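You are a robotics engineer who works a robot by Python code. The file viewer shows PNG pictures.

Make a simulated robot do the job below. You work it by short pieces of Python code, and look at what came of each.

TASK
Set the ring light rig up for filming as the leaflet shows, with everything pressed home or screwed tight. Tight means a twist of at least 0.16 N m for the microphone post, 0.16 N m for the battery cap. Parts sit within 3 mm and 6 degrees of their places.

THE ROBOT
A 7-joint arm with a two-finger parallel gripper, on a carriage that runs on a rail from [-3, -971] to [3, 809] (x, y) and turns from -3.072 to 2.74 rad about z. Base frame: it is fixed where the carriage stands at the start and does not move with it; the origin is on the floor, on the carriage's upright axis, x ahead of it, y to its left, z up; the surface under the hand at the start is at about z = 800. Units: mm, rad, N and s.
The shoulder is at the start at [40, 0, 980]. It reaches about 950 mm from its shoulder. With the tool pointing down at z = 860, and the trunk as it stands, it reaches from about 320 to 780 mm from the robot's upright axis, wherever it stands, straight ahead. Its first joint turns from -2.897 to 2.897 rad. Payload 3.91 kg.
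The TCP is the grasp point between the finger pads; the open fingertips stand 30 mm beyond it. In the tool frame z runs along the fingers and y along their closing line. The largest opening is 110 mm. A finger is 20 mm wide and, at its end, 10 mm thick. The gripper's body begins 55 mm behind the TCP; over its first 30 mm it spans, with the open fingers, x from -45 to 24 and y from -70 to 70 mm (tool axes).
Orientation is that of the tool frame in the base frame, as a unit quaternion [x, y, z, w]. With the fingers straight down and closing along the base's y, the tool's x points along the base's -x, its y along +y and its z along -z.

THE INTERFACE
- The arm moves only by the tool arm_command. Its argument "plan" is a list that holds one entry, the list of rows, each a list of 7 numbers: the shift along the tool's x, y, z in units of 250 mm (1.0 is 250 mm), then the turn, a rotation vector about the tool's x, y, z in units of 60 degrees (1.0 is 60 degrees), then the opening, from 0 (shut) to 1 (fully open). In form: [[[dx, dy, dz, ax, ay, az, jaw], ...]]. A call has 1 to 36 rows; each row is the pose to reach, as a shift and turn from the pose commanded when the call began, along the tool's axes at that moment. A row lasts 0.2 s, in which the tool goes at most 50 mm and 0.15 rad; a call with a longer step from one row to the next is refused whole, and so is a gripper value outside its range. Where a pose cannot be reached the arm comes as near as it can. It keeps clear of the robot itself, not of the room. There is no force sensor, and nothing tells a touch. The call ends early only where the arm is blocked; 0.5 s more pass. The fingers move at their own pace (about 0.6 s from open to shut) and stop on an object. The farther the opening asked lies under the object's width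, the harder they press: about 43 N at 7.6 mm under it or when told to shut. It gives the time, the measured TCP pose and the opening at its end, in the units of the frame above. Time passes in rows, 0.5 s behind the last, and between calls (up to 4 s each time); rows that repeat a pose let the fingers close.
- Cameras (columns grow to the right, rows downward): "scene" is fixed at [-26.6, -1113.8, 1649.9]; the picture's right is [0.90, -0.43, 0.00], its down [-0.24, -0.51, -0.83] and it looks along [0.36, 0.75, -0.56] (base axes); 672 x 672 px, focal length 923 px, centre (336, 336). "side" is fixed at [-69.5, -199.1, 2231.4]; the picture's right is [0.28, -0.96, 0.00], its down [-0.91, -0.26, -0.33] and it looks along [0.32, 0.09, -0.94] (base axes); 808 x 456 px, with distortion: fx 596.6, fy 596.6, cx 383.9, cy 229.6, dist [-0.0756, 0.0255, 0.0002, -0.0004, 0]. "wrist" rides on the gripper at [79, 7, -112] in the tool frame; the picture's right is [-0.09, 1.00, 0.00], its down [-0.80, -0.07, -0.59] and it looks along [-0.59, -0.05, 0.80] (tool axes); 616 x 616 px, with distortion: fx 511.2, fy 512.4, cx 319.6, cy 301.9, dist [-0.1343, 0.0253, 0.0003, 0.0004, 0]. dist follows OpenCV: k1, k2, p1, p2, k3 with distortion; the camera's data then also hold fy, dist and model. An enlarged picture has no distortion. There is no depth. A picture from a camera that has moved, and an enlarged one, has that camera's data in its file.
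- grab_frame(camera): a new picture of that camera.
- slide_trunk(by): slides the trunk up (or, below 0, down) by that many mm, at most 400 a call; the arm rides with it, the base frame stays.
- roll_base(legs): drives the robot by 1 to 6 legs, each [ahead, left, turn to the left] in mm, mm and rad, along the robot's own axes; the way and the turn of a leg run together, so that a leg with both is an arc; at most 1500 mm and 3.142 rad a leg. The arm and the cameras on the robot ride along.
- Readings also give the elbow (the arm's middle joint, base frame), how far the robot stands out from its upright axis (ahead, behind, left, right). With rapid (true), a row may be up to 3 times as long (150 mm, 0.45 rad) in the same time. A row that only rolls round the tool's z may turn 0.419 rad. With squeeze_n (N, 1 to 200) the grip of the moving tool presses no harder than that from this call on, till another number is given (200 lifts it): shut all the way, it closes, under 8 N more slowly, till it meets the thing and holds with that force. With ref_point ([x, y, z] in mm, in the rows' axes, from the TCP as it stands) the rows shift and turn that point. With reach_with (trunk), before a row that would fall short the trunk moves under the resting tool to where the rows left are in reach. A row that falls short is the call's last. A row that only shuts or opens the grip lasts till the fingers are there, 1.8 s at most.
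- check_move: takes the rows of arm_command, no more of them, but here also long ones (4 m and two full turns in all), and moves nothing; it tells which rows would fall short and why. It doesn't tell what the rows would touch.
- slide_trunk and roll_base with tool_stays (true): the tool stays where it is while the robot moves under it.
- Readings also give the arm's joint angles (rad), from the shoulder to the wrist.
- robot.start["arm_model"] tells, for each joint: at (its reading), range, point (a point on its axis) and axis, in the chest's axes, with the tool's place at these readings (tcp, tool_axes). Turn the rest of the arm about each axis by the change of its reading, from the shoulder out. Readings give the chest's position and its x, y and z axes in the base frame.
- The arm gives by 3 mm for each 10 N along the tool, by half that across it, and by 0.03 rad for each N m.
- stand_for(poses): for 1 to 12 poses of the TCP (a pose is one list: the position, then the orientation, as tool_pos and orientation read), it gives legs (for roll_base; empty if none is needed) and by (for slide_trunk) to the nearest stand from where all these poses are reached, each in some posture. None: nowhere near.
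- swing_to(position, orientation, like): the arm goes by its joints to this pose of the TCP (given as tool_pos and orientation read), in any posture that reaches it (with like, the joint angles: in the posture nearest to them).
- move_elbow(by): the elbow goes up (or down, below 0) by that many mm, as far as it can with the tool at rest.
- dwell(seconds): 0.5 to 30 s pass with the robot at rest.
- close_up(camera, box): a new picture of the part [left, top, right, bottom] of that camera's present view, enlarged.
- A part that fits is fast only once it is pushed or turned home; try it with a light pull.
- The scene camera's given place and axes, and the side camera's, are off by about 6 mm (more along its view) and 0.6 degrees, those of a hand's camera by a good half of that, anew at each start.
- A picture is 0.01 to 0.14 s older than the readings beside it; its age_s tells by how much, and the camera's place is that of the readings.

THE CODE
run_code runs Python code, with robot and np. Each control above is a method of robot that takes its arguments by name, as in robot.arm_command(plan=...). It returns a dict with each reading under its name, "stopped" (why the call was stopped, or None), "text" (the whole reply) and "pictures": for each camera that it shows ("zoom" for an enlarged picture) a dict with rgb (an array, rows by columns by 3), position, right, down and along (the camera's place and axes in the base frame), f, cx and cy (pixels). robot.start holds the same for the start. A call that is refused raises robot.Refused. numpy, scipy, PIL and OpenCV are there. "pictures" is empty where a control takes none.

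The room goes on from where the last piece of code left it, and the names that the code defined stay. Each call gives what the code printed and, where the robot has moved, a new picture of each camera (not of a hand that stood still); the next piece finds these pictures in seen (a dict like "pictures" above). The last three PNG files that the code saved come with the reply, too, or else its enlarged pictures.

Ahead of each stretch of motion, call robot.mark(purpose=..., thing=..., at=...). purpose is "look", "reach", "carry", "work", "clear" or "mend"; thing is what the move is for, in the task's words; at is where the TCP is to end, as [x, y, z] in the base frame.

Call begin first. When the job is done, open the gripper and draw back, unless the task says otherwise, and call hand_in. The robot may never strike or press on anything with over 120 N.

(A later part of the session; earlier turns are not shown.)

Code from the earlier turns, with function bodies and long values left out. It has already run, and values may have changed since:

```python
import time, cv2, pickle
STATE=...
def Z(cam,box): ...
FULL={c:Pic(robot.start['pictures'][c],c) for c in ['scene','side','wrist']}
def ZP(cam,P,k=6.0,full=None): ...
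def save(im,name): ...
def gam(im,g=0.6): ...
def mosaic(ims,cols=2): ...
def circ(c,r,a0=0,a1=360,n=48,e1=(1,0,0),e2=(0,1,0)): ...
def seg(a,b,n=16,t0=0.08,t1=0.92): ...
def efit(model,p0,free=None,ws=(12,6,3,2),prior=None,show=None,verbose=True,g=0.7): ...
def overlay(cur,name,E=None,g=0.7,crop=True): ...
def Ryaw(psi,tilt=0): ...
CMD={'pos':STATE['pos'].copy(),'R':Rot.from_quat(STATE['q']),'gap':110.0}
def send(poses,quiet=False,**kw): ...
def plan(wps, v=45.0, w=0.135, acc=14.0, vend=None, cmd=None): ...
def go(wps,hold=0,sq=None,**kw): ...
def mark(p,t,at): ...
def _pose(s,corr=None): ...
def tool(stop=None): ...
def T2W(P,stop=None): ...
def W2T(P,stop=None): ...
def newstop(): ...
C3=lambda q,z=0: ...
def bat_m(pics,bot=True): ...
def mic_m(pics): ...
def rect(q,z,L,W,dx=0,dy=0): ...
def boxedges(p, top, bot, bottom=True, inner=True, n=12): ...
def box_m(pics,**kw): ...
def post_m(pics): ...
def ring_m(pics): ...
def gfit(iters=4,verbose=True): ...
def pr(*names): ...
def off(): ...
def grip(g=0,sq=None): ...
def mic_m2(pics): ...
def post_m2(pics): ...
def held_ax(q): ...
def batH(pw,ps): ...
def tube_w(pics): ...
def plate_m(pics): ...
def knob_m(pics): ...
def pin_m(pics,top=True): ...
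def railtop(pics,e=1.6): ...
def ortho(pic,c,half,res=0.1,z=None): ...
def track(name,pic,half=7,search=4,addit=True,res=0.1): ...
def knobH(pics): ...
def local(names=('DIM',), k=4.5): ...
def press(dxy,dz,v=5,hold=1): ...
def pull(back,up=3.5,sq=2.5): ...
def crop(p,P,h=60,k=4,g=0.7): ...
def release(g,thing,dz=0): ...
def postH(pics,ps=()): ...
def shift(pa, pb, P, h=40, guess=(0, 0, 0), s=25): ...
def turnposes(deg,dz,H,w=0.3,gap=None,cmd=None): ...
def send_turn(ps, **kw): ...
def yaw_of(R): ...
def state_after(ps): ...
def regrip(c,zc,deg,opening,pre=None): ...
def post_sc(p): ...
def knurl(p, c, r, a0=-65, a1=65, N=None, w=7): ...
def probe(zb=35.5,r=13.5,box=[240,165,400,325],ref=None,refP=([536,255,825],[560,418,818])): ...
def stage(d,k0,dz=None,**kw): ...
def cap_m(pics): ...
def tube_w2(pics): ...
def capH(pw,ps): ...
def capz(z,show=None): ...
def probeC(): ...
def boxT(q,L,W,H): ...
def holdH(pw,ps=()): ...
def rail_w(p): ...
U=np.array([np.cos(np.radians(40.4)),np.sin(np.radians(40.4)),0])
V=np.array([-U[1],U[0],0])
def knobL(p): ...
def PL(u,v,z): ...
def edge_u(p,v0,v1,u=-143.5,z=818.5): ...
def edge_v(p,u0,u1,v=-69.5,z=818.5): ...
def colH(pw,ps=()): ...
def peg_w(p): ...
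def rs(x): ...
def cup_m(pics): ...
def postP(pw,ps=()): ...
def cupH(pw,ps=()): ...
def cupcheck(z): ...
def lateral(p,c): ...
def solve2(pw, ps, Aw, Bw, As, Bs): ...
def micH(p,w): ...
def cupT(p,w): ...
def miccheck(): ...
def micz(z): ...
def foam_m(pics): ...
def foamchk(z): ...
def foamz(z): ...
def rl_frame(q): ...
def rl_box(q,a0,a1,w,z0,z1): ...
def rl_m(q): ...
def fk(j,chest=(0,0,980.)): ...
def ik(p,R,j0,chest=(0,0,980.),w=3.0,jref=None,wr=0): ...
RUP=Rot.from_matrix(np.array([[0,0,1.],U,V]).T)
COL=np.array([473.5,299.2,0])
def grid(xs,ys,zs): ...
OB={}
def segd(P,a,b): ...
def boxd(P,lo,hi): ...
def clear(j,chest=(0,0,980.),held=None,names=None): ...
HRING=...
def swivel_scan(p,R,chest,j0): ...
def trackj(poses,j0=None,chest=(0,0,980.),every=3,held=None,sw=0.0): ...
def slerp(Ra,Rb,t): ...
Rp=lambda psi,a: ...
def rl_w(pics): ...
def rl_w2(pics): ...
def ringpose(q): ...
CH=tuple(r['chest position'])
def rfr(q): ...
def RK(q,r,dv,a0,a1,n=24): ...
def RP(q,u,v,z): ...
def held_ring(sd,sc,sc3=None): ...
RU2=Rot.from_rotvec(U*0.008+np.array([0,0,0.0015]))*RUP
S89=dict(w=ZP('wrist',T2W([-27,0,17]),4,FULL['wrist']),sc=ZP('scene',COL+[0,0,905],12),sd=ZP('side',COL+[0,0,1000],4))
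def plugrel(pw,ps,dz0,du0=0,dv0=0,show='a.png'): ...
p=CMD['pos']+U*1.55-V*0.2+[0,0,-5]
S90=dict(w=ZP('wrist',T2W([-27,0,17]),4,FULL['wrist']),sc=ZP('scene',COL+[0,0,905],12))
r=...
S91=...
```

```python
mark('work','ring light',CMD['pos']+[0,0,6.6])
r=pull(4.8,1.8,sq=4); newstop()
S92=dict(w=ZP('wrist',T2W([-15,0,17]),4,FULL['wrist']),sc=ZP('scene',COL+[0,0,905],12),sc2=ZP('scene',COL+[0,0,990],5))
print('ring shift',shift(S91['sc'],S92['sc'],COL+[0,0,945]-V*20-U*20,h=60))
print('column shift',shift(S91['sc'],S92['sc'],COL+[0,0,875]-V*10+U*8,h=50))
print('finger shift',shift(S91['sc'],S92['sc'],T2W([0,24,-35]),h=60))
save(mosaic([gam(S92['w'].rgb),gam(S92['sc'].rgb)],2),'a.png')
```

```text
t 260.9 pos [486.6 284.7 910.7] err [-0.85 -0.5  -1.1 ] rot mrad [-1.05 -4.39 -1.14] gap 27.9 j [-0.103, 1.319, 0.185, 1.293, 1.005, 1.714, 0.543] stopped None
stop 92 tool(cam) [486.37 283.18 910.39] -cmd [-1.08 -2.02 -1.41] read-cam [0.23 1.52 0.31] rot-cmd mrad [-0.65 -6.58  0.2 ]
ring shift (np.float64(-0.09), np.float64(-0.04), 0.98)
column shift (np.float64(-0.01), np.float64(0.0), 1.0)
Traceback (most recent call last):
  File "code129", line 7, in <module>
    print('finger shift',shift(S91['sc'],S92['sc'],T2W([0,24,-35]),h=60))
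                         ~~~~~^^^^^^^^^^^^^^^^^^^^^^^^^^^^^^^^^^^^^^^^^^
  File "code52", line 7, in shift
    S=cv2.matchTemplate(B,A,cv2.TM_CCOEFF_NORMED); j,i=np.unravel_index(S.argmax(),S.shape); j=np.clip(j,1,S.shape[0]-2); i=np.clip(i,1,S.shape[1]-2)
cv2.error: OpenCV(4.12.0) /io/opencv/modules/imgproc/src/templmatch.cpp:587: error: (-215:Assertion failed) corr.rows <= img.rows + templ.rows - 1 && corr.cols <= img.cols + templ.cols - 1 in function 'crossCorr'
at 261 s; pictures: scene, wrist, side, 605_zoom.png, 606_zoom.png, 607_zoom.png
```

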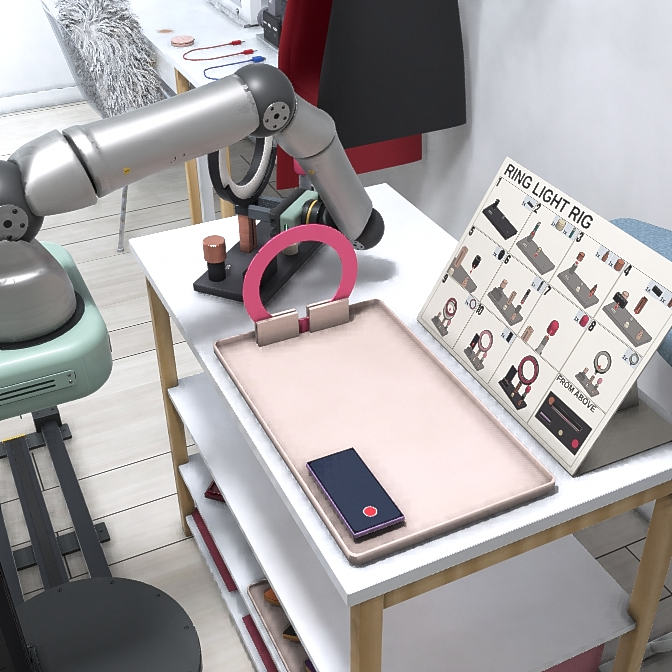

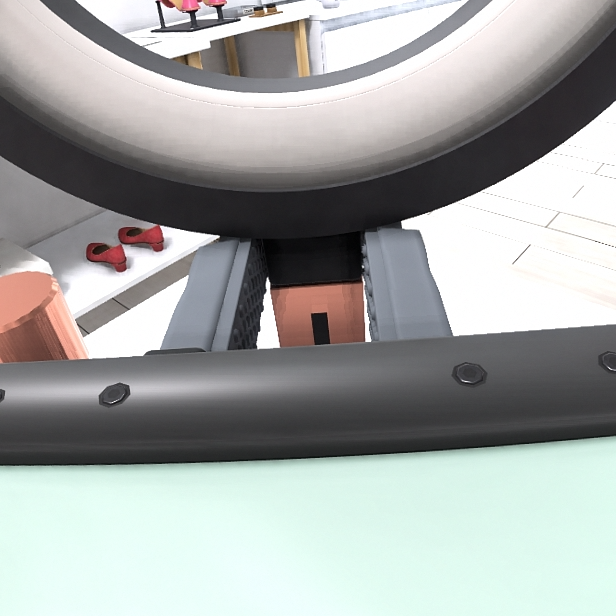

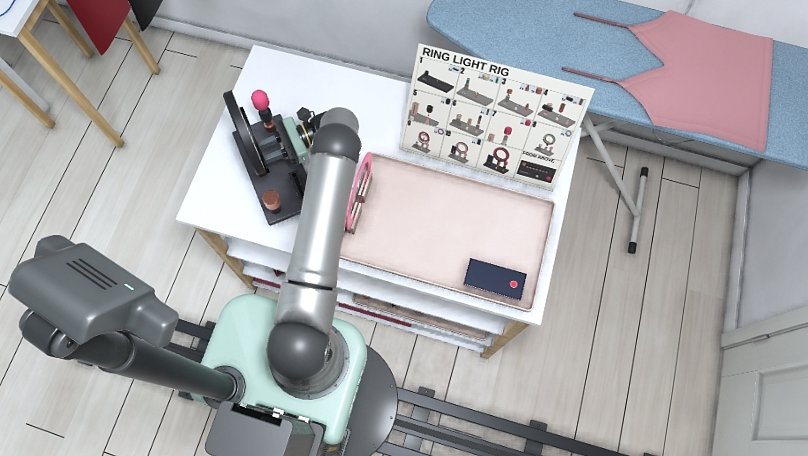

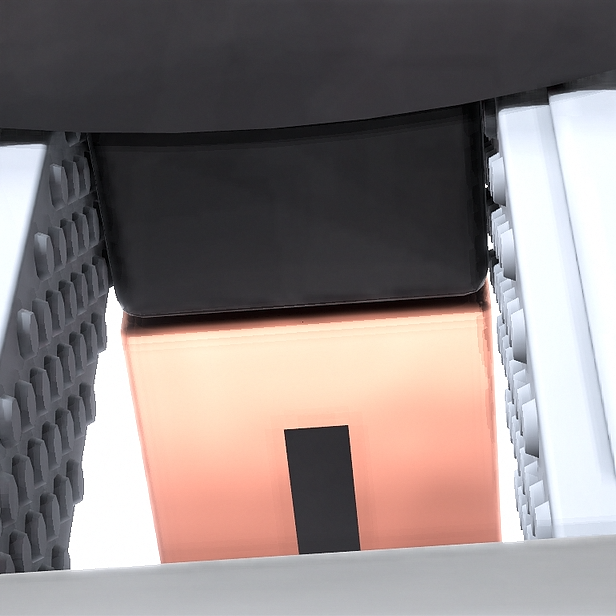

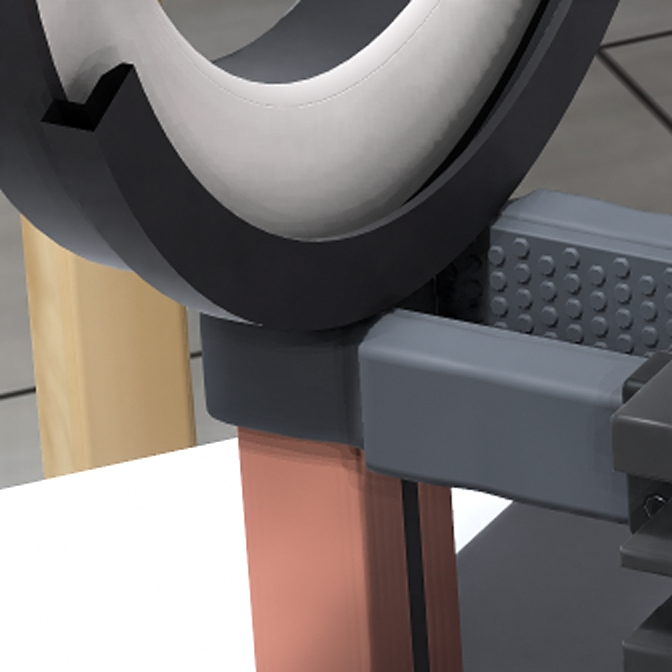

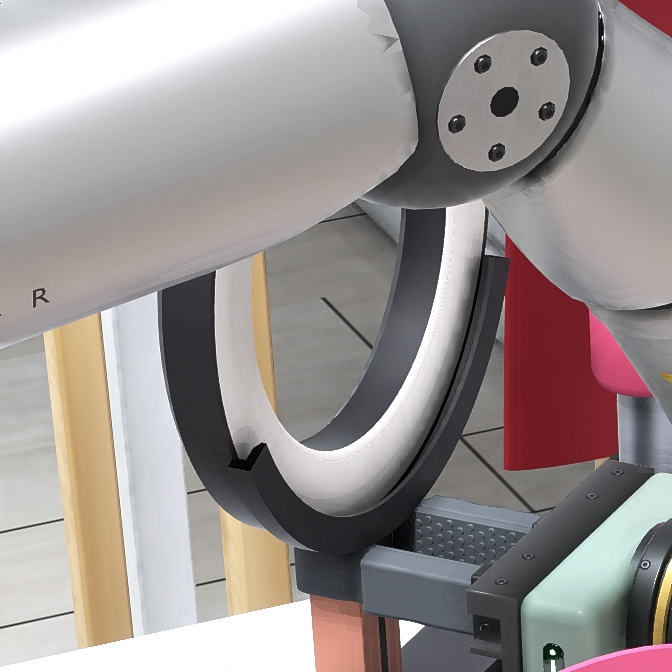

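```python
r=send([(CMD['pos']+[0,0,1.1],RU2,0)]); newstop()
S93=dict(w=ZP('wrist',T2W([-15,0,17]),4,FULL['wrist']),sc=ZP('scene',COL+[0,0,905],12),sc2=ZP('scene',COL+[0,0,990],5))
print('ring shift',shift(S91['sc'],S93['sc'],COL+[0,0,945]-V*20-U*20,h=60))
print('column shift',shift(S91['sc'],S93['sc'],COL+[0,0,875]-V*10+U*8,h=50))
print('finger shift',shift(S91['sc'],S93['sc'],T2W([0,-24,0]),h=50))
print(S91['sc'].proj(T2W([0,-24,0])))
save(mosaic([gam(S93['w'].rgb),gam(S93['sc'].rgb)],2),'a.png')
```

```text
t 261.2 pos [486.6 284.7 910.9] err [-0.85 -0.5  -2.  ] rot mrad [-4.21 -4.5   2.03] gap 28.0 j [-0.103, 1.316, 0.185, 1.295, 1.005, 1.712, 0.543] stopped None
stop 93 tool(cam) [487.42 283.46 910.51] -cmd [-0.03 -1.74 -2.39] read-cam [-0.82  1.24  0.39] rot-cmd mrad [-1.95 -4.95  1.71]
ring shift (np.float64(-0.11), np.float64(-0.03), 0.99)
column shift (np.float64(0.0), np.float64(0.07), 0.99)
finger shift (np.float64(-0.13), np.float64(0.1), 0.98)
[382.6  396.19]
at 261 s; pictures: scene, wrist, side, a.png
```

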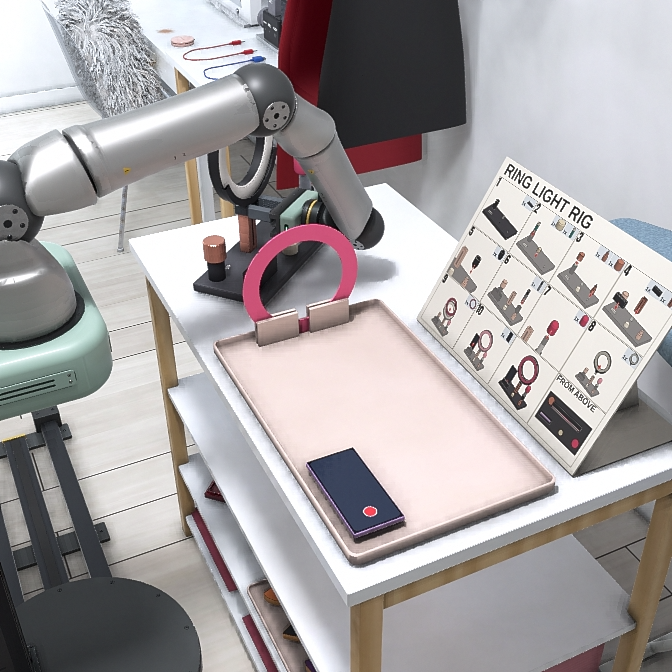

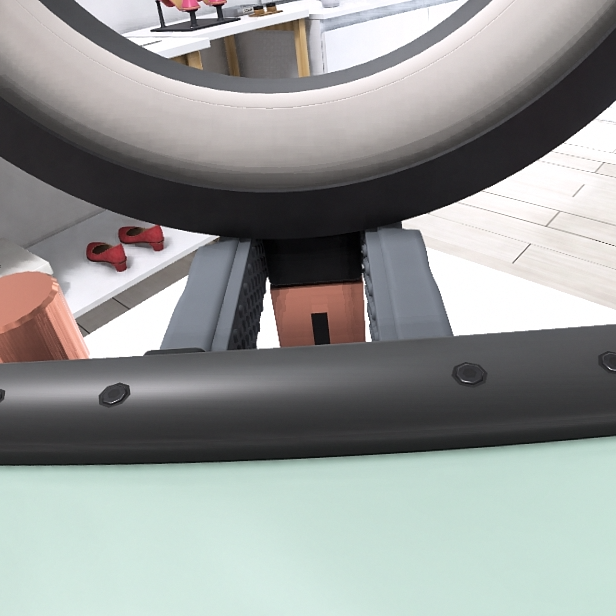

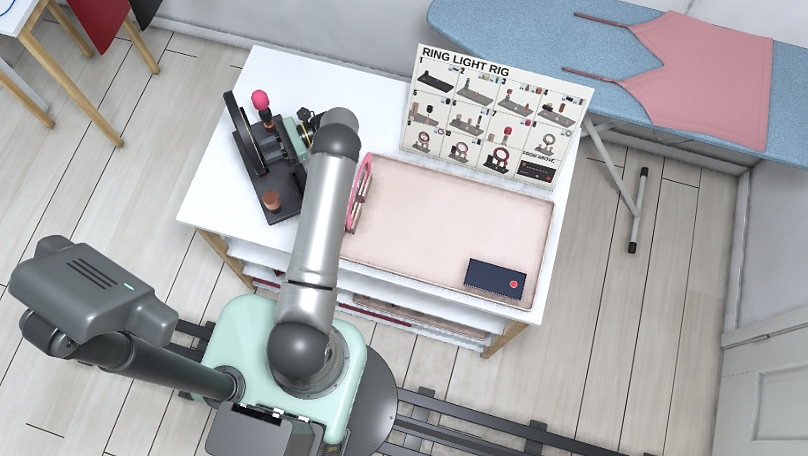

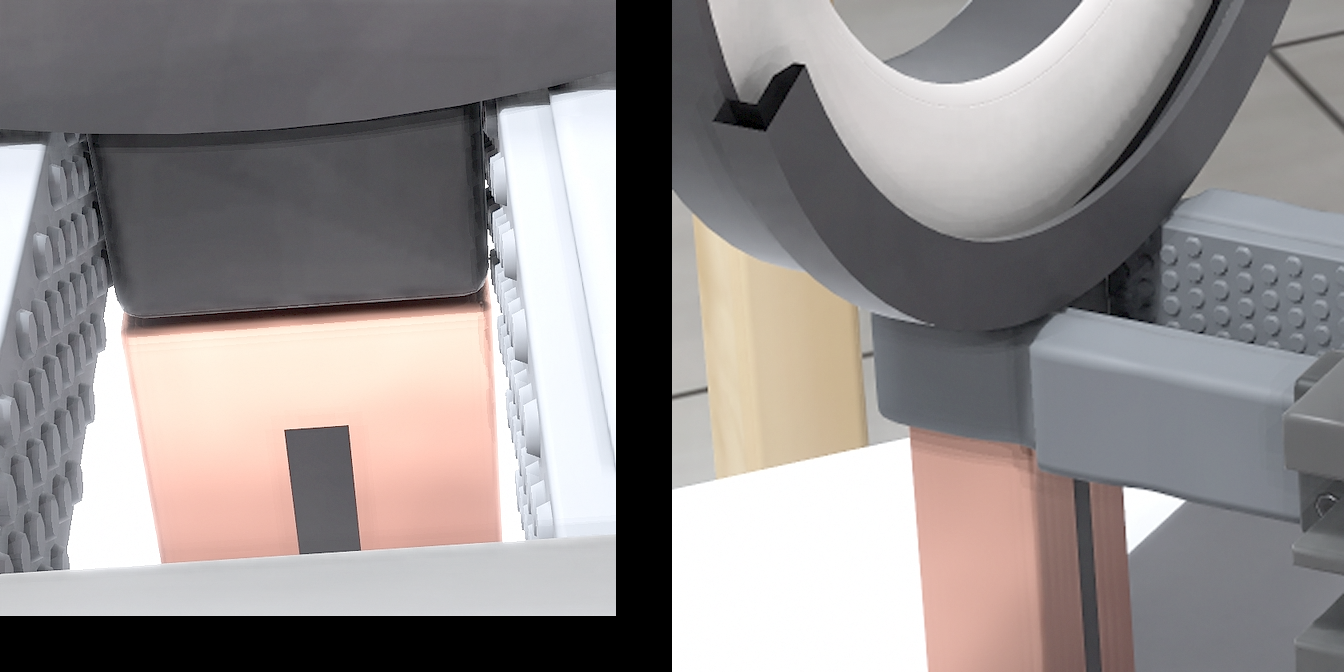

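```python
S93.update(sc_f=ZP('scene',[460,29,915],4.6),sd_f=ZP('side',[460,29,930],4),sd_slot=ZP('side',COL+[0,0,990]+U*93-V*15,14),sd_slot2=ZP('side',COL+[0,0,990]-U*93-V*15,14),sc_slot=ZP('scene',COL+[0,0,987]-U*90-V*15,20),sc_ft=ZP('scene',[460,29,985],14))
e=Z('scene',[548,400,588,440])
save(mosaic([S93['sc_f'],S93['sd_f'],gam(S93['sc_slot'].rgb,0.5),gam(S93['sd_slot'].rgb,0.5)],2),'a.png'); save(mosaic([e,gam(S93['sd_slot2'].rgb,0.5)],2),'b.png')
```

```text
at 261 s; pictures: a.png, b.png
```

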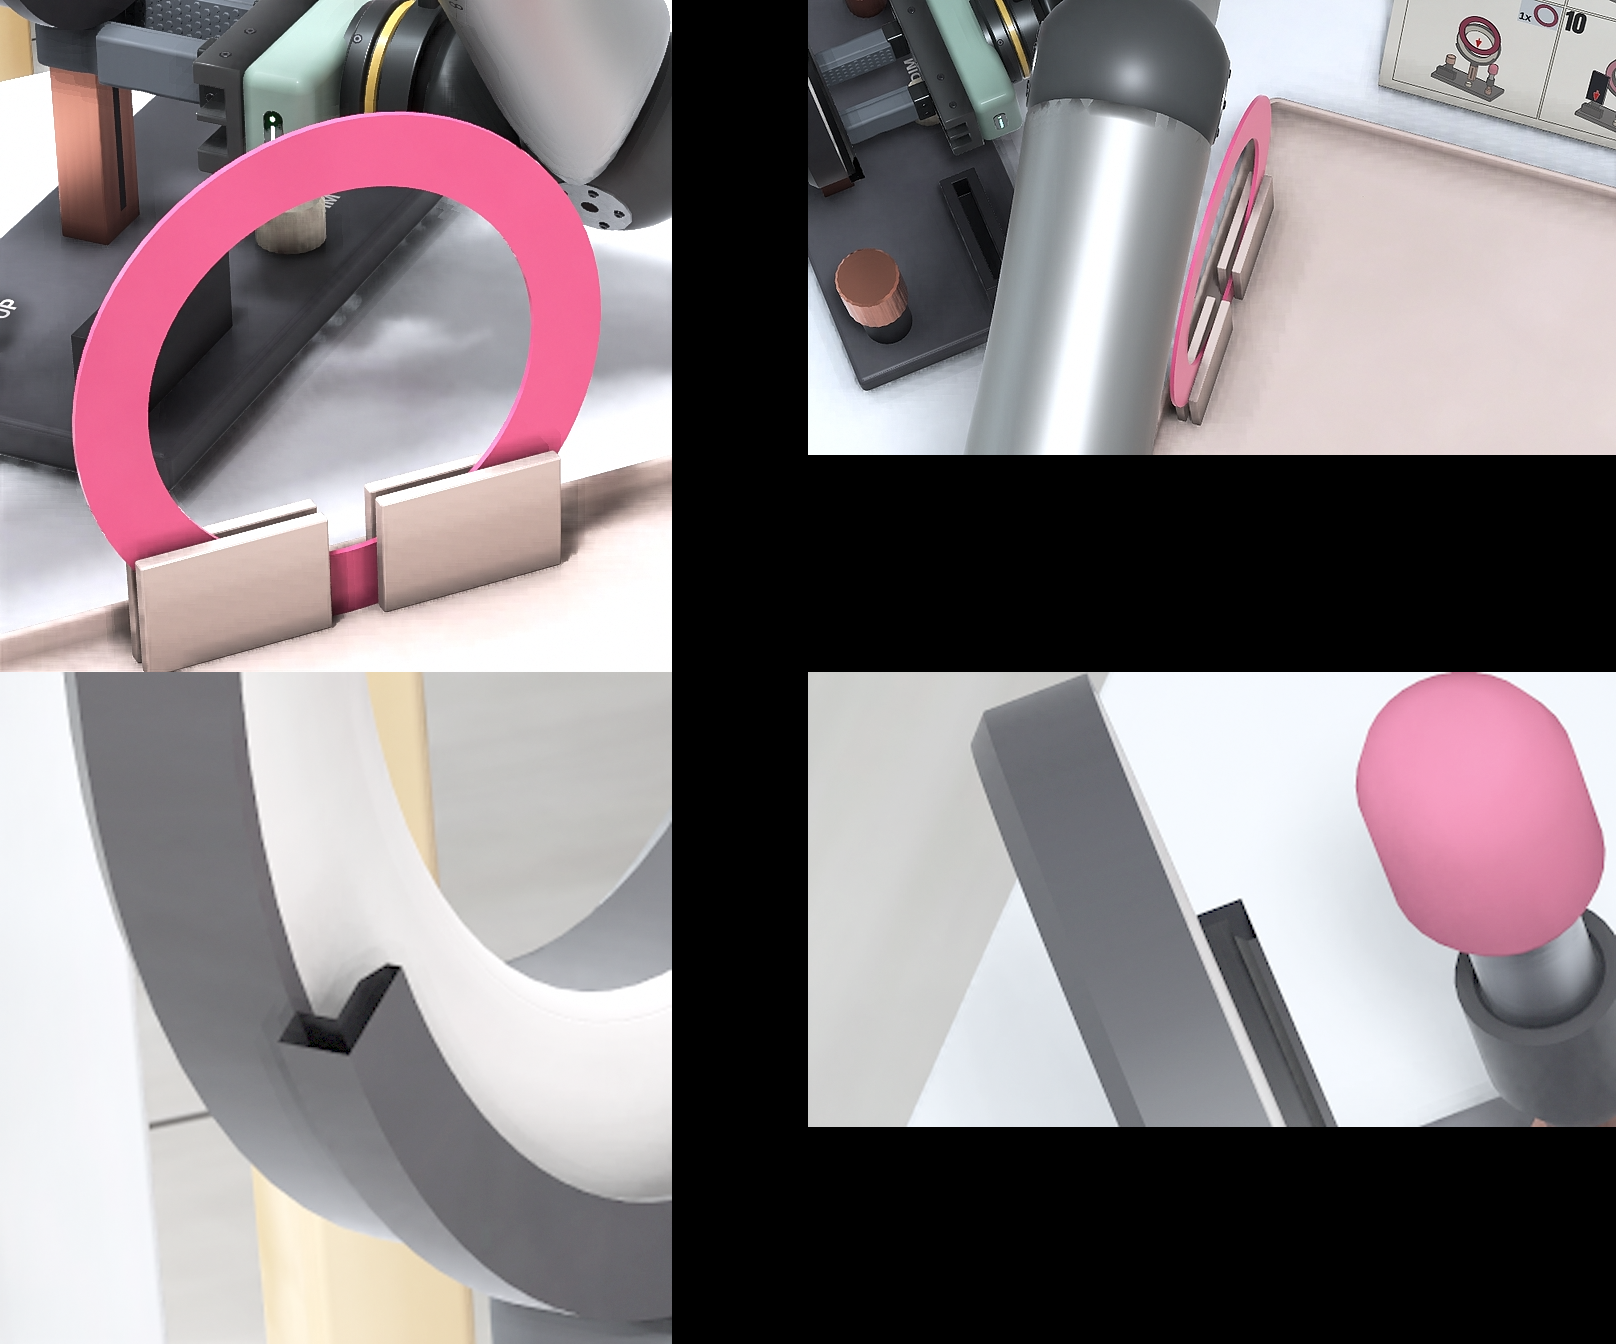

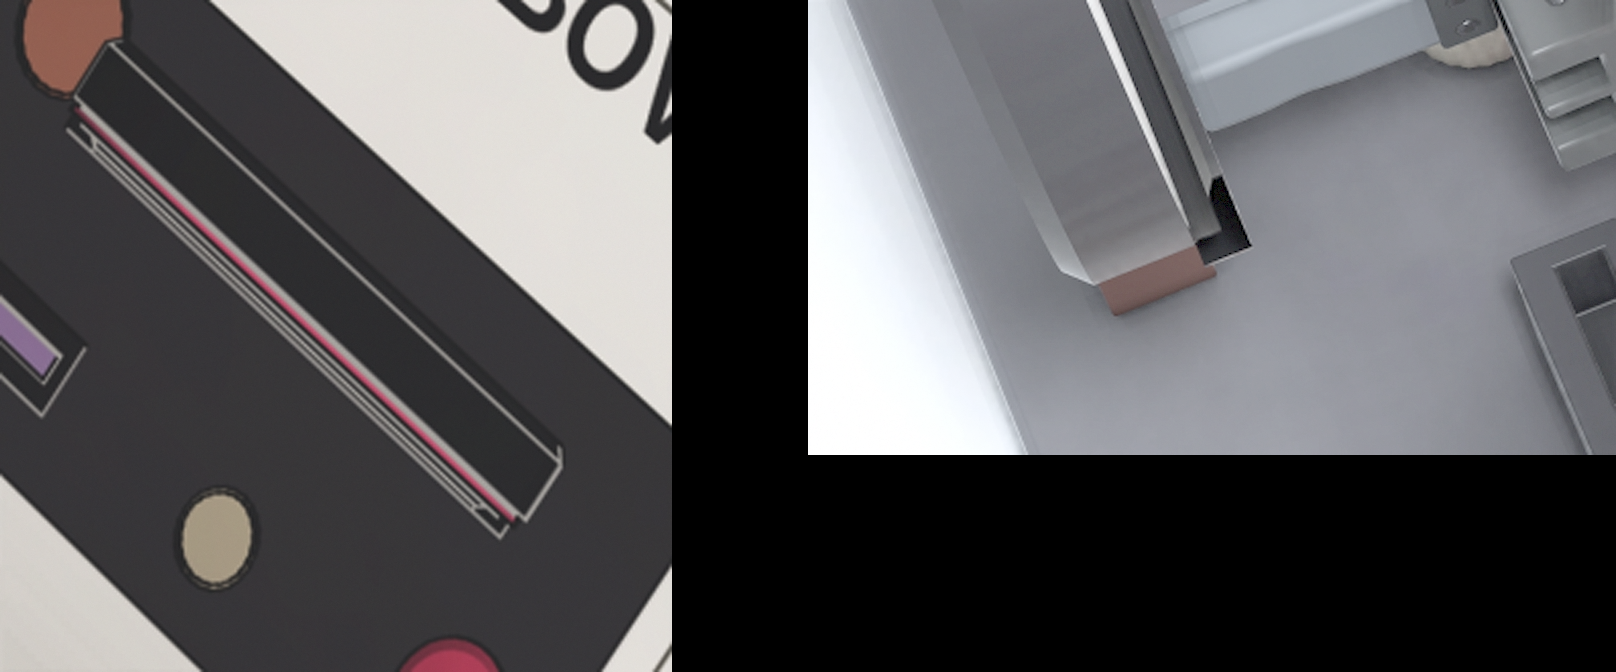

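```python
def rectify(p,c,e1,e2,h1,h2,res=0.05,g=0.5,ticks=1):
    a=np.arange(-h1,h1+1e-6,res); b=np.arange(h2,-h2-1e-6,-res); A,B=np.meshgrid(a,b); P=np.asarray(c,float)+A[...,None]*np.asarray(e1,float)+B[...,None]*np.asarray(e2,float)
    uv=p.proj(P.reshape(-1,3)).reshape(*A.shape,2).astype(np.float32); im=cv2.remap(gam(p.rgb,g),uv[...,0],uv[...,1],cv2.INTER_CUBIC)
    if ticks:
        for t in np.arange(np.ceil(-h1/ticks)*ticks,h1+0.01,ticks):
            x=int(round((t+h1)/res)); big=round(t/ticks)%5==0; cv2.line(im,(x,im.shape[0]//2-(12 if big else 5)),(x,im.shape[0]//2),(0,255,0),1)
            if big: cv2.putText(im,'%d'%t,(x-8,im.shape[0]//2-16),0,0.45,(0,255,0),1)
        for t in np.arange(np.ceil(-h2/ticks)*ticks,h2+0.01,ticks):
            y=int(round((h2-t)/res)); big=round(t/ticks)%5==0; cv2.line(im,(0,y),((12 if big else 5),y),(0,255,0),1)
            if big: cv2.putText(im,'%d'%t,(14,y+5),0,0.45,(0,255,0),1)
    return im
ims=[rectify(S93['sd_slot2'],COL+[0,0,988]-U*91,-V,U,24,16,0.055),rectify(S93['sd_slot'],COL+[0,0,988]+U*91,-V,U,24,16,0.055),rectify(S93['sd_slot'],COL+[0,0,1122]+U*15,-V,U,24,16,0.055)]
save(mosaic(ims,2),'a.png')
def fm(q,pics):
    a=np.radians(q['yaw']); e1=np.array([np.cos(a),np.sin(a),0]); nn=np.array([np.sin(a),-np.cos(a),0]); t=np.radians(q['tilt']); e2=np.array([0,0,1])*np.cos(t)+nn*np.sin(t); nn=np.cross(e1,e2)
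    c=np.array([q['x'],q['y'],q['z']]); f=c+nn*q['t']/2; b=c-nn*q['t']/2; p,p2=pics
    return [(p,circ(f,q['ro'],-30,15,16,e1,e2)),(p,circ(b,q['ro'],70,200,50,e1,e2)),(p,circ(f,q['ri'],70,205,50,e1,e2)),(p,circ(b,q['ri'],-40,10,16,e1,e2)),(p2,circ(b,q['ro'],30,150,40,e1,e2)),(p2,circ(f,q['ri'],35,145,40,e1,e2)),(p2,circ(f,q['ro'],-25,5,10,e1,e2))]
FQ=efit(lambda q:fm(q,(S93['sc_f'],S93['sd_f'])),dict(x=460,y=29,z=901,yaw=0,tilt=0,ro=97.5,ri=70,t=2.5),ws=(16,8,4,2),show='b.png')
```

```text
x=459.77(±0.10) y=25.00(±0.17) z=901.53(±0.10) yaw=-0.20(±0.08) tilt=0.73(±0.13) ro=97.93(±0.09) ri=71.81(±0.09) t=2.44(±0.16) | n 221 med 0.03
at 261 s; pictures: a.png, b.png
```

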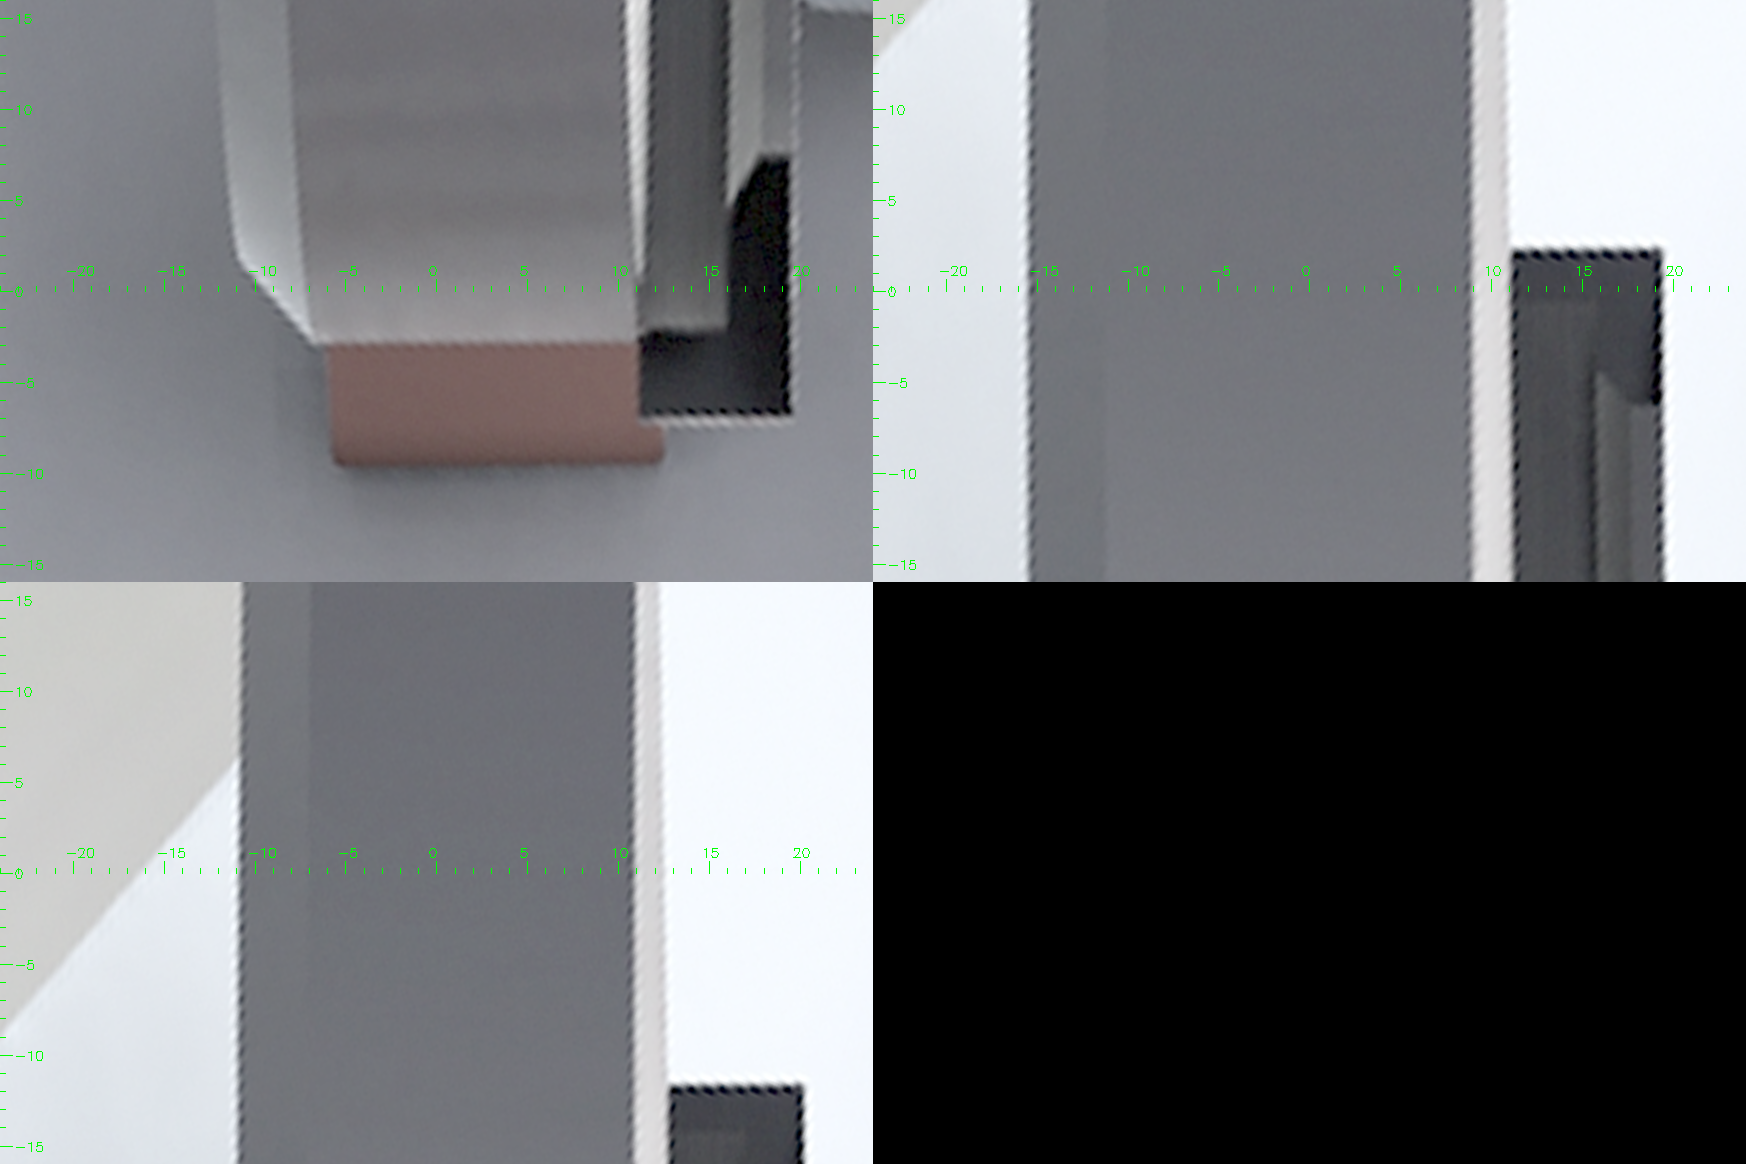

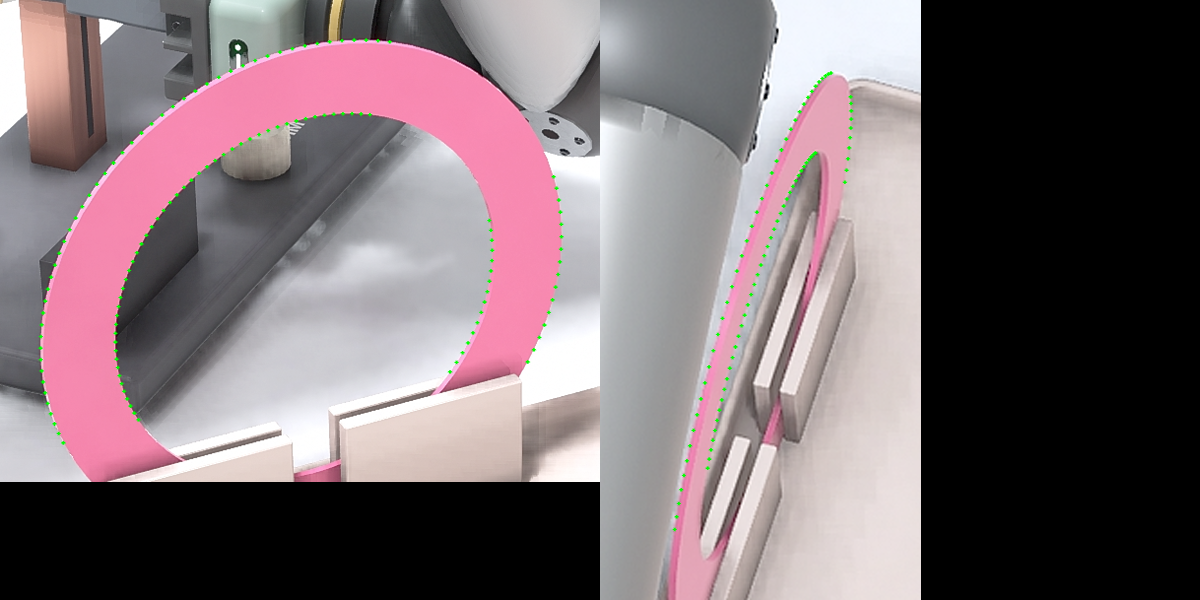

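```python
RC=COL+[0,0,1024.1]
OB['filter']=np.concatenate([circ((459.8,24.5,901.5),r,n=72,e1=(1,0,0),e2=(0,0,1)) for r in(72,85,98)])
OB['ring']=np.concatenate([circ(RC+V*dv,r,n=72,e1=U,e2=(0,0,1)) for r in(70,85,100) for dv in(-11,11)]+[circ(RC-V*19.5,r,202,338,30,U,(0,0,1)) for r in(91,104)])
FT=np.array([459.8,23.7,999.5]); RF=Ryaw(-0.2,0)
c0=dict(CMD,pos=CMD['pos']+[0,0,-3.7],gap=42); b=c0['pos']
P3=plan([(b-V*44+[0,0,3],RUP,None,10),(b-V*62+[0,0,110],Ryaw(-49,78),None,50),((505,140,1095),Ryaw(-28,42),30,70),(FT+[0,0,95],Ryaw(-2,4),22,45),(FT+[0,0,45],RF,20)],cmd=c0)
j=np.array(STATE['j'])
o3=trackj(P3,None,CH,1,None,sw=-0.2)
print([clear(o[0],CH,names=('filter',))['filter'] for o in o3[:10]])
```

```text
0 [493. 279. 910.] [-0.09  1.33  0.19  1.27  1.    1.72  0.55] dj 0.02 err 0.0 elb [ 416.   41. 1192.] ring ('fing', 0)
1 [507. 263. 911.] [-0.06  1.34  0.19  1.23  0.97  1.76  0.58] dj 0.05 err 0.0 elb [ 418.   31. 1187.] ring ('fing', 0)
2 [519. 249. 936.] [-0.04  1.28  0.19  1.24  0.94  1.75  0.61] dj 0.06 err 0.0 elb [ 415.   22. 1210.] ring ('fing', 17)
3 [523. 243. 979.] [-0.03  1.16  0.2   1.3   0.9   1.72  0.65] dj 0.12 err 0.0 elb [ 403.   17. 1255.] ring ('fing', 33)
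4 [ 524.  229. 1016.] [-0.01  1.04  0.2   1.34  0.82  1.7   0.68] dj 0.11 err 0.0 elb [ 388.   12. 1296.] ring ('fing', 50)
5 [ 521.  212. 1038.] [0.   0.96 0.21 1.36 0.71 1.68 0.69] dj 0.11 err 0.0 elb [ 374.    7. 1324.] ring ('fing', 59)
6 [ 517.  194. 1053.] [0.02 0.89 0.23 1.38 0.6  1.66 0.67] dj 0.11 err 0.0 elb [ 360.    3. 1346.] ring ('fing', 70)
7 [ 513.  176. 1067.] [0.03 0.83 0.24 1.41 0.49 1.64 0.66] dj 0.11 err 0.0 elb [ 345.    0. 1367.] ring ('fing', 76)
8 [ 508.  157. 1077.] [0.04 0.76 0.26 1.44 0.38 1.6  0.62] dj 0.11 err 0.0 elb [ 329.   -3. 1387.] ring ('fing', 80)
9 [ 502.  138. 1085.] [0.06 0.69 0.28 1.5  0.28 1.55 0.58] dj 0.10 err 0.0 elb [ 311.   -7. 1407.] ring ('fing', 89)
10 [ 496.  119. 1091.] [0.09 0.62 0.3  1.56 0.19 1.49 0.53] dj 0.09 err 0.0 elb [ 291.  -12. 1425.] filter ('fing', 86)
11 [ 489.  100. 1094.] [0.12 0.55 0.33 1.64 0.11 1.4  0.47] dj 0.08 err 0.0 elb [ 270.  -17. 1442.] filter ('fing', 74)
12 [ 482.   80. 1095.] [0.17 0.48 0.36 1.73 0.03 1.3  0.41] dj 0.10 err 0.0 elb [ 247.  -22. 1457.] filter ('fing', 65)
13 [ 474.   61. 1095.] [ 0.22  0.41  0.39  1.82 -0.03  1.2   0.35] dj 0.11 err 0.0 elb [ 223.  -27. 1471.] filter ('fing', 62)
14 [ 467.   43. 1092.] [ 0.28  0.35  0.43  1.91 -0.09  1.08  0.29] dj 0.12 err 0.0 elb [ 200.  -30. 1483.] filter ('fing', 61)
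15 [ 462.   29. 1084.] [ 0.34  0.3   0.47  2.   -0.14  0.96  0.25] dj 0.12 err 0.0 elb [ 184.  -33. 1489.] filter ('fing', 54)
16 [ 460.   24. 1066.] [ 0.37  0.31  0.49  2.06 -0.19  0.85  0.25] dj 0.11 err 0.0 elb [ 184.  -37. 1489.] filter ('fing', 36)
17 [ 460.   24. 1050.] [ 0.39  0.33  0.51  2.09 -0.22  0.79  0.27] dj 0.06 err 0.0 elb [ 190.  -41. 1486.] filter ('fing', 20)
18 [ 460.   24. 1044.] [ 0.4   0.34  0.52  2.1  -0.24  0.76  0.28] dj 0.02 err 0.0 elb [ 193.  -43. 1484.] filter ('fing', 15)
[('fore', 35), ('fore', 27), ('fore', 41), ('fore', 78), ('hand', 84), ('hand', 87), ('hand', 89), ('hand', 91), ('hand', 99), ('fing', 101)]
at 261 s; pictures: none, as the robot has not moved
```

```python
mark('clear','ring light',b-V*50)
send([(b,RU2,40)],quiet=True,squeeze_n=200)
Pa=[(b-V*d+[0,0,z],RU2,40) for d,z in((6,0),(20,0),(36,0),(48,3))]
c1=state_after(Pa)
P3=plan([(b-V*60+[0,0,110],Ryaw(-49,78),None,50),((505,140,1095),Ryaw(-28,42),30,70),(FT+[0,0,95],Ryaw(-2,4),22,45),(FT+[0,0,42],RF,20)],cmd=c1,acc=22)
mark('reach','pink filter',FT+[0,0,22])
r=send(Pa+P3); newstop()
S94=dict(w=ZP('wrist',FT+[0,0,-10],2.2,FULL['wrist']),sc=ZP('scene',FT,8),ring=ZP('scene',RC+[0,0,-40],4))
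save(mosaic([gam(S94['w'].rgb),S94['sc'],S94['ring']],2),'a.png')
```

```text
t 266.8 pos [ 460.6   23.5 1042.2] err [ 0.8 -0.2  0.7] rot mrad [ 2.   -0.    3.49] gap 20.4 j [-0.148, 0.311, -0.106, 2.098, 0.052, 0.735, 0.007] stopped None
stop 94 tool(cam) [ 459.79   22.79 1041.42] -cmd [-0.01 -0.91 -0.08] read-cam [0.81 0.71 0.78] rot-cmd mrad [5.84 0.55 4.03]
at 267 s; pictures: scene, wrist, side, a.png
```

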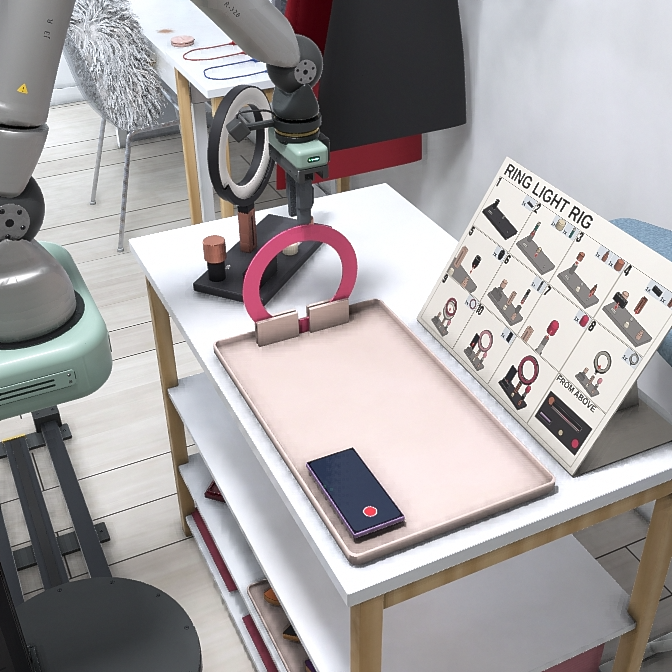

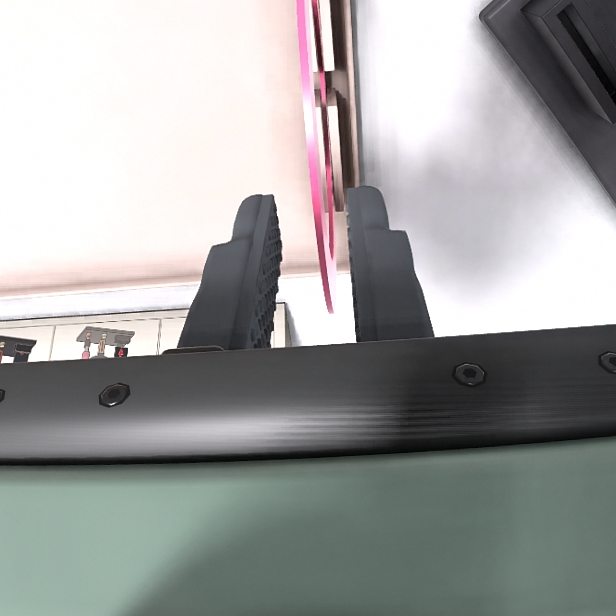

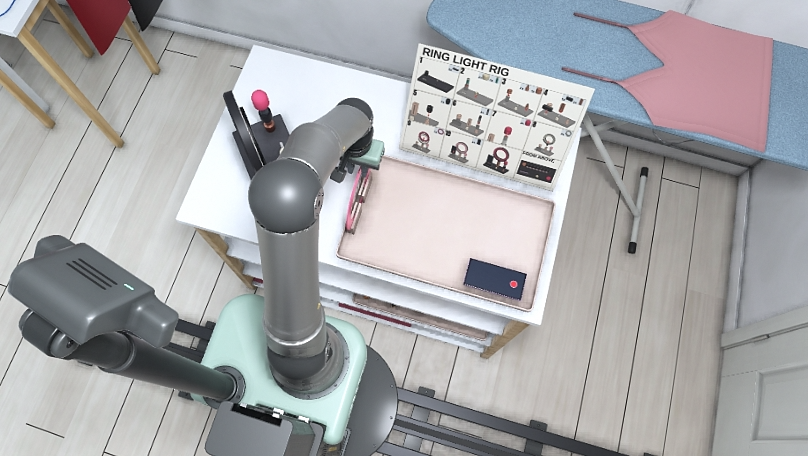

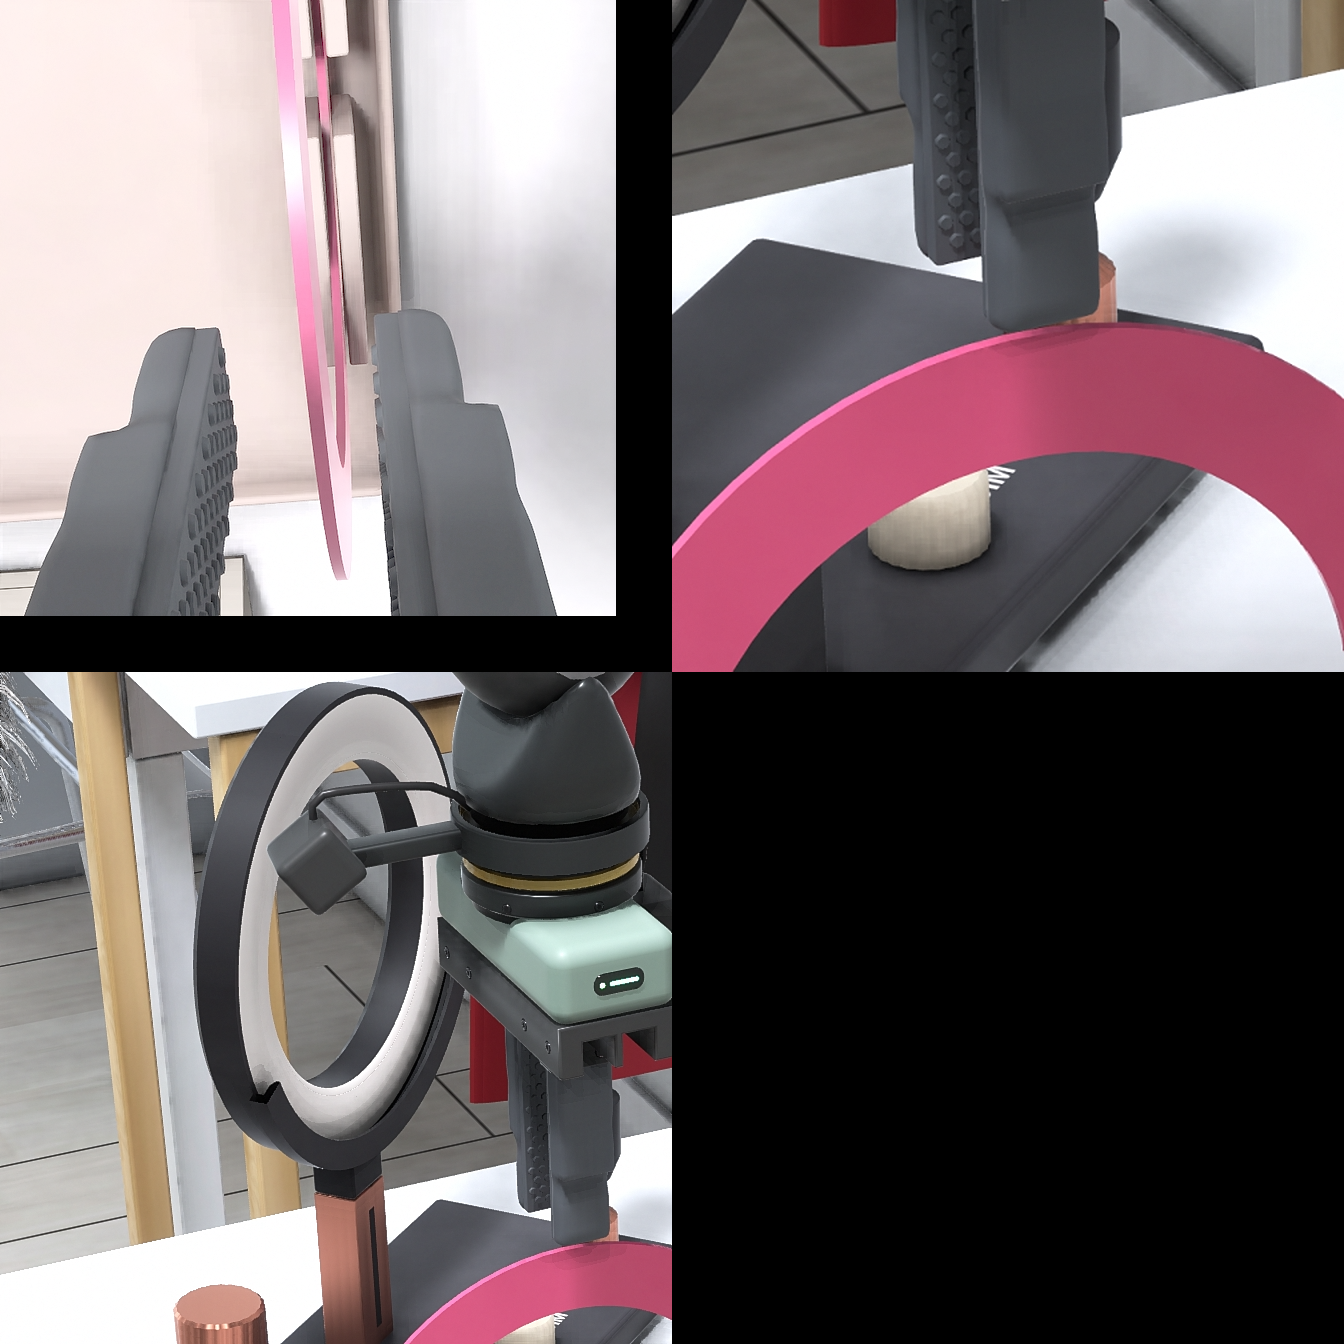

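```python
def ffr(q):
    a=np.radians(q['yaw']); e1=np.array([np.cos(a),np.sin(a),0]); nn=np.array([np.sin(a),-np.cos(a),0]); t=np.radians(q['tilt']); e2=np.array([0,0,1])*np.cos(t)+nn*np.sin(t); nn=np.cross(e1,e2)
    return np.array([q['x'],q['y'],q['z']]),e1,e2,nn
def fw(p):
    def m(q):
        c,e1,e2,nn=ffr(q); return [(p,circ(c+nn*q['t']/2,97.9,50,125,40,e1,e2)),(p,circ(c-nn*q['t']/2,97.9,80,112,20,e1,e2))]
    return m
FW=efit(fw(S94['w']),FQ,free=['y','yaw','t'],ws=(10,5,2),show='a.png')
c,e1,e2,nn=ffr(FW); print('top',c+e2*97.9,'tool',tool()[0],'tip',T2W([0,0,30]))
p=S94['sc']; g2=STATE['gap']/2
overlay([(p,T2W(seg((s*10,-g2-10,28),(s*10,-g2-10,5),10,0,1))) for s in(-1,1)]+[(p,T2W(seg((-10,g2,30),(10,g2,30),10,0,1)))]+[(p,circ(ffr(FQ)[0]-nn*1.2,97.9,70,120,30,e1,e2))],'b.png');
```

```text
y=25.09(±0.03) yaw=-0.16(±0.06) t=2.47(±0.05) | n 56 med 0.22
top [459.76  23.84 999.42] tool [ 459.79   22.79 1041.42] tip [ 459.77   22.97 1011.42]
at 267 s; pictures: a.png, b.png
```

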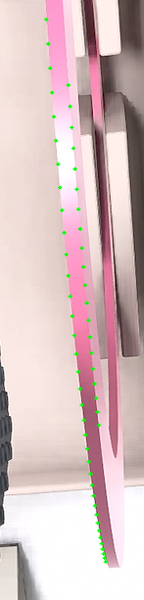

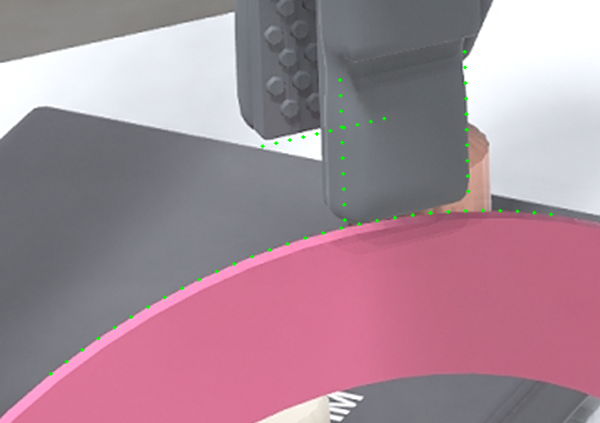

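```python
g=np.array([459.8,25.2,1020.5]); mark('reach','pink filter',g)
ps=plan([(g,RF,12)],v=12,acc=7); ps+=[(g,RF,0)]*3
send(ps); newstop()
S95=dict(w=ZP('wrist',FT+[0,0,-10],2.2,FULL['wrist']),sc=ZP('scene',FT,8),sc_f=ZP('scene',[460,29,915],4.6))
TF=RC-V*21+[0,0,24+97.9+21]
mark('carry','pink filter',TF)
P4=plan([(g+[0,0,95],RF,None,25),((470,120,1160),Ryaw(22),None,60),(TF-V*45,Ryaw(40.4),None,30),(TF,Ryaw(40.4))],v=40,acc=11,vend=(15,8))
HFIL=np.concatenate([circ((0,0,21+97.9),r,n=60,e1=(1,0,0),e2=(0,0,1)) for r in(72,98)])
OBf=OB.pop('filter')
o4=trackj(P4,None,CH,2,HFIL)
save(mosaic([gam(S95['w'].rgb),S95['sc']],2),'a.png')
```

```text
t 268.8 pos [ 461.3   24.8 1021.1] err [ 1.5 -0.4  0.6] rot mrad [ 2.   -2.    3.49] gap 1.7 j [-0.145, 0.351, -0.101, 2.11, 0.061, 0.682, 0.002] stopped None
stop 95 tool(cam) [ 460.8    23.52 1021.9 ] -cmd [ 1.   -1.68  1.4 ] read-cam [ 0.5   1.28 -0.8 ] rot-cmd mrad [ 4.31 -0.4   5.26]
0 [ 460.   25. 1027.] [-0.14  0.33 -0.09  2.11  0.04  0.7   0.02] dj 0.02 err 0.0 elb [ 200.   18. 1484.] holder ('held', 123)
2 [ 460.   25. 1070.] [-0.12  0.26 -0.07  2.07  0.02  0.81  0.04] dj 0.07 err 0.0 elb [ 173.   13. 1495.] holder ('held', 123)
4 [ 463.   54. 1129.] [-0.15  0.18 -0.03  1.98  0.01  0.98  0.01] dj 0.07 err 0.0 elb [ 146.   15. 1504.] holder ('held', 114)
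6 [ 473.  121. 1155.] [-0.23  0.21  0.05  1.87 -0.01  1.07 -0.08] dj 0.07 err 0.0 elb [ 153.   28. 1501.] holder ('held', 95)
8 [ 496.  192. 1164.] [-0.33  0.31  0.08  1.7  -0.03  1.13 -0.14] dj 0.09 err 0.0 elb [ 184.   53. 1487.] ring ('fing', 49)
10 [ 509.  251. 1167.] [-0.44  0.4   0.07  1.55 -0.03  1.19 -0.18] dj 0.06 err 0.0 elb [ 206.   80. 1472.] ring ('fing', 15)
12 [ 495.  274. 1167.] [-0.51  0.4   0.04  1.56 -0.02  1.19 -0.15] dj 0.03 err 0.0 elb [ 199.   91. 1472.] ring ('fing', 12)
14 [ 487.  283. 1167.] [-0.55  0.39  0.03  1.56 -0.01  1.18 -0.13] dj 0.01 err 0.0 elb [ 195.   95. 1473.] ring ('held', 5)
at 269 s; pictures: scene, wrist, side, a.png
```

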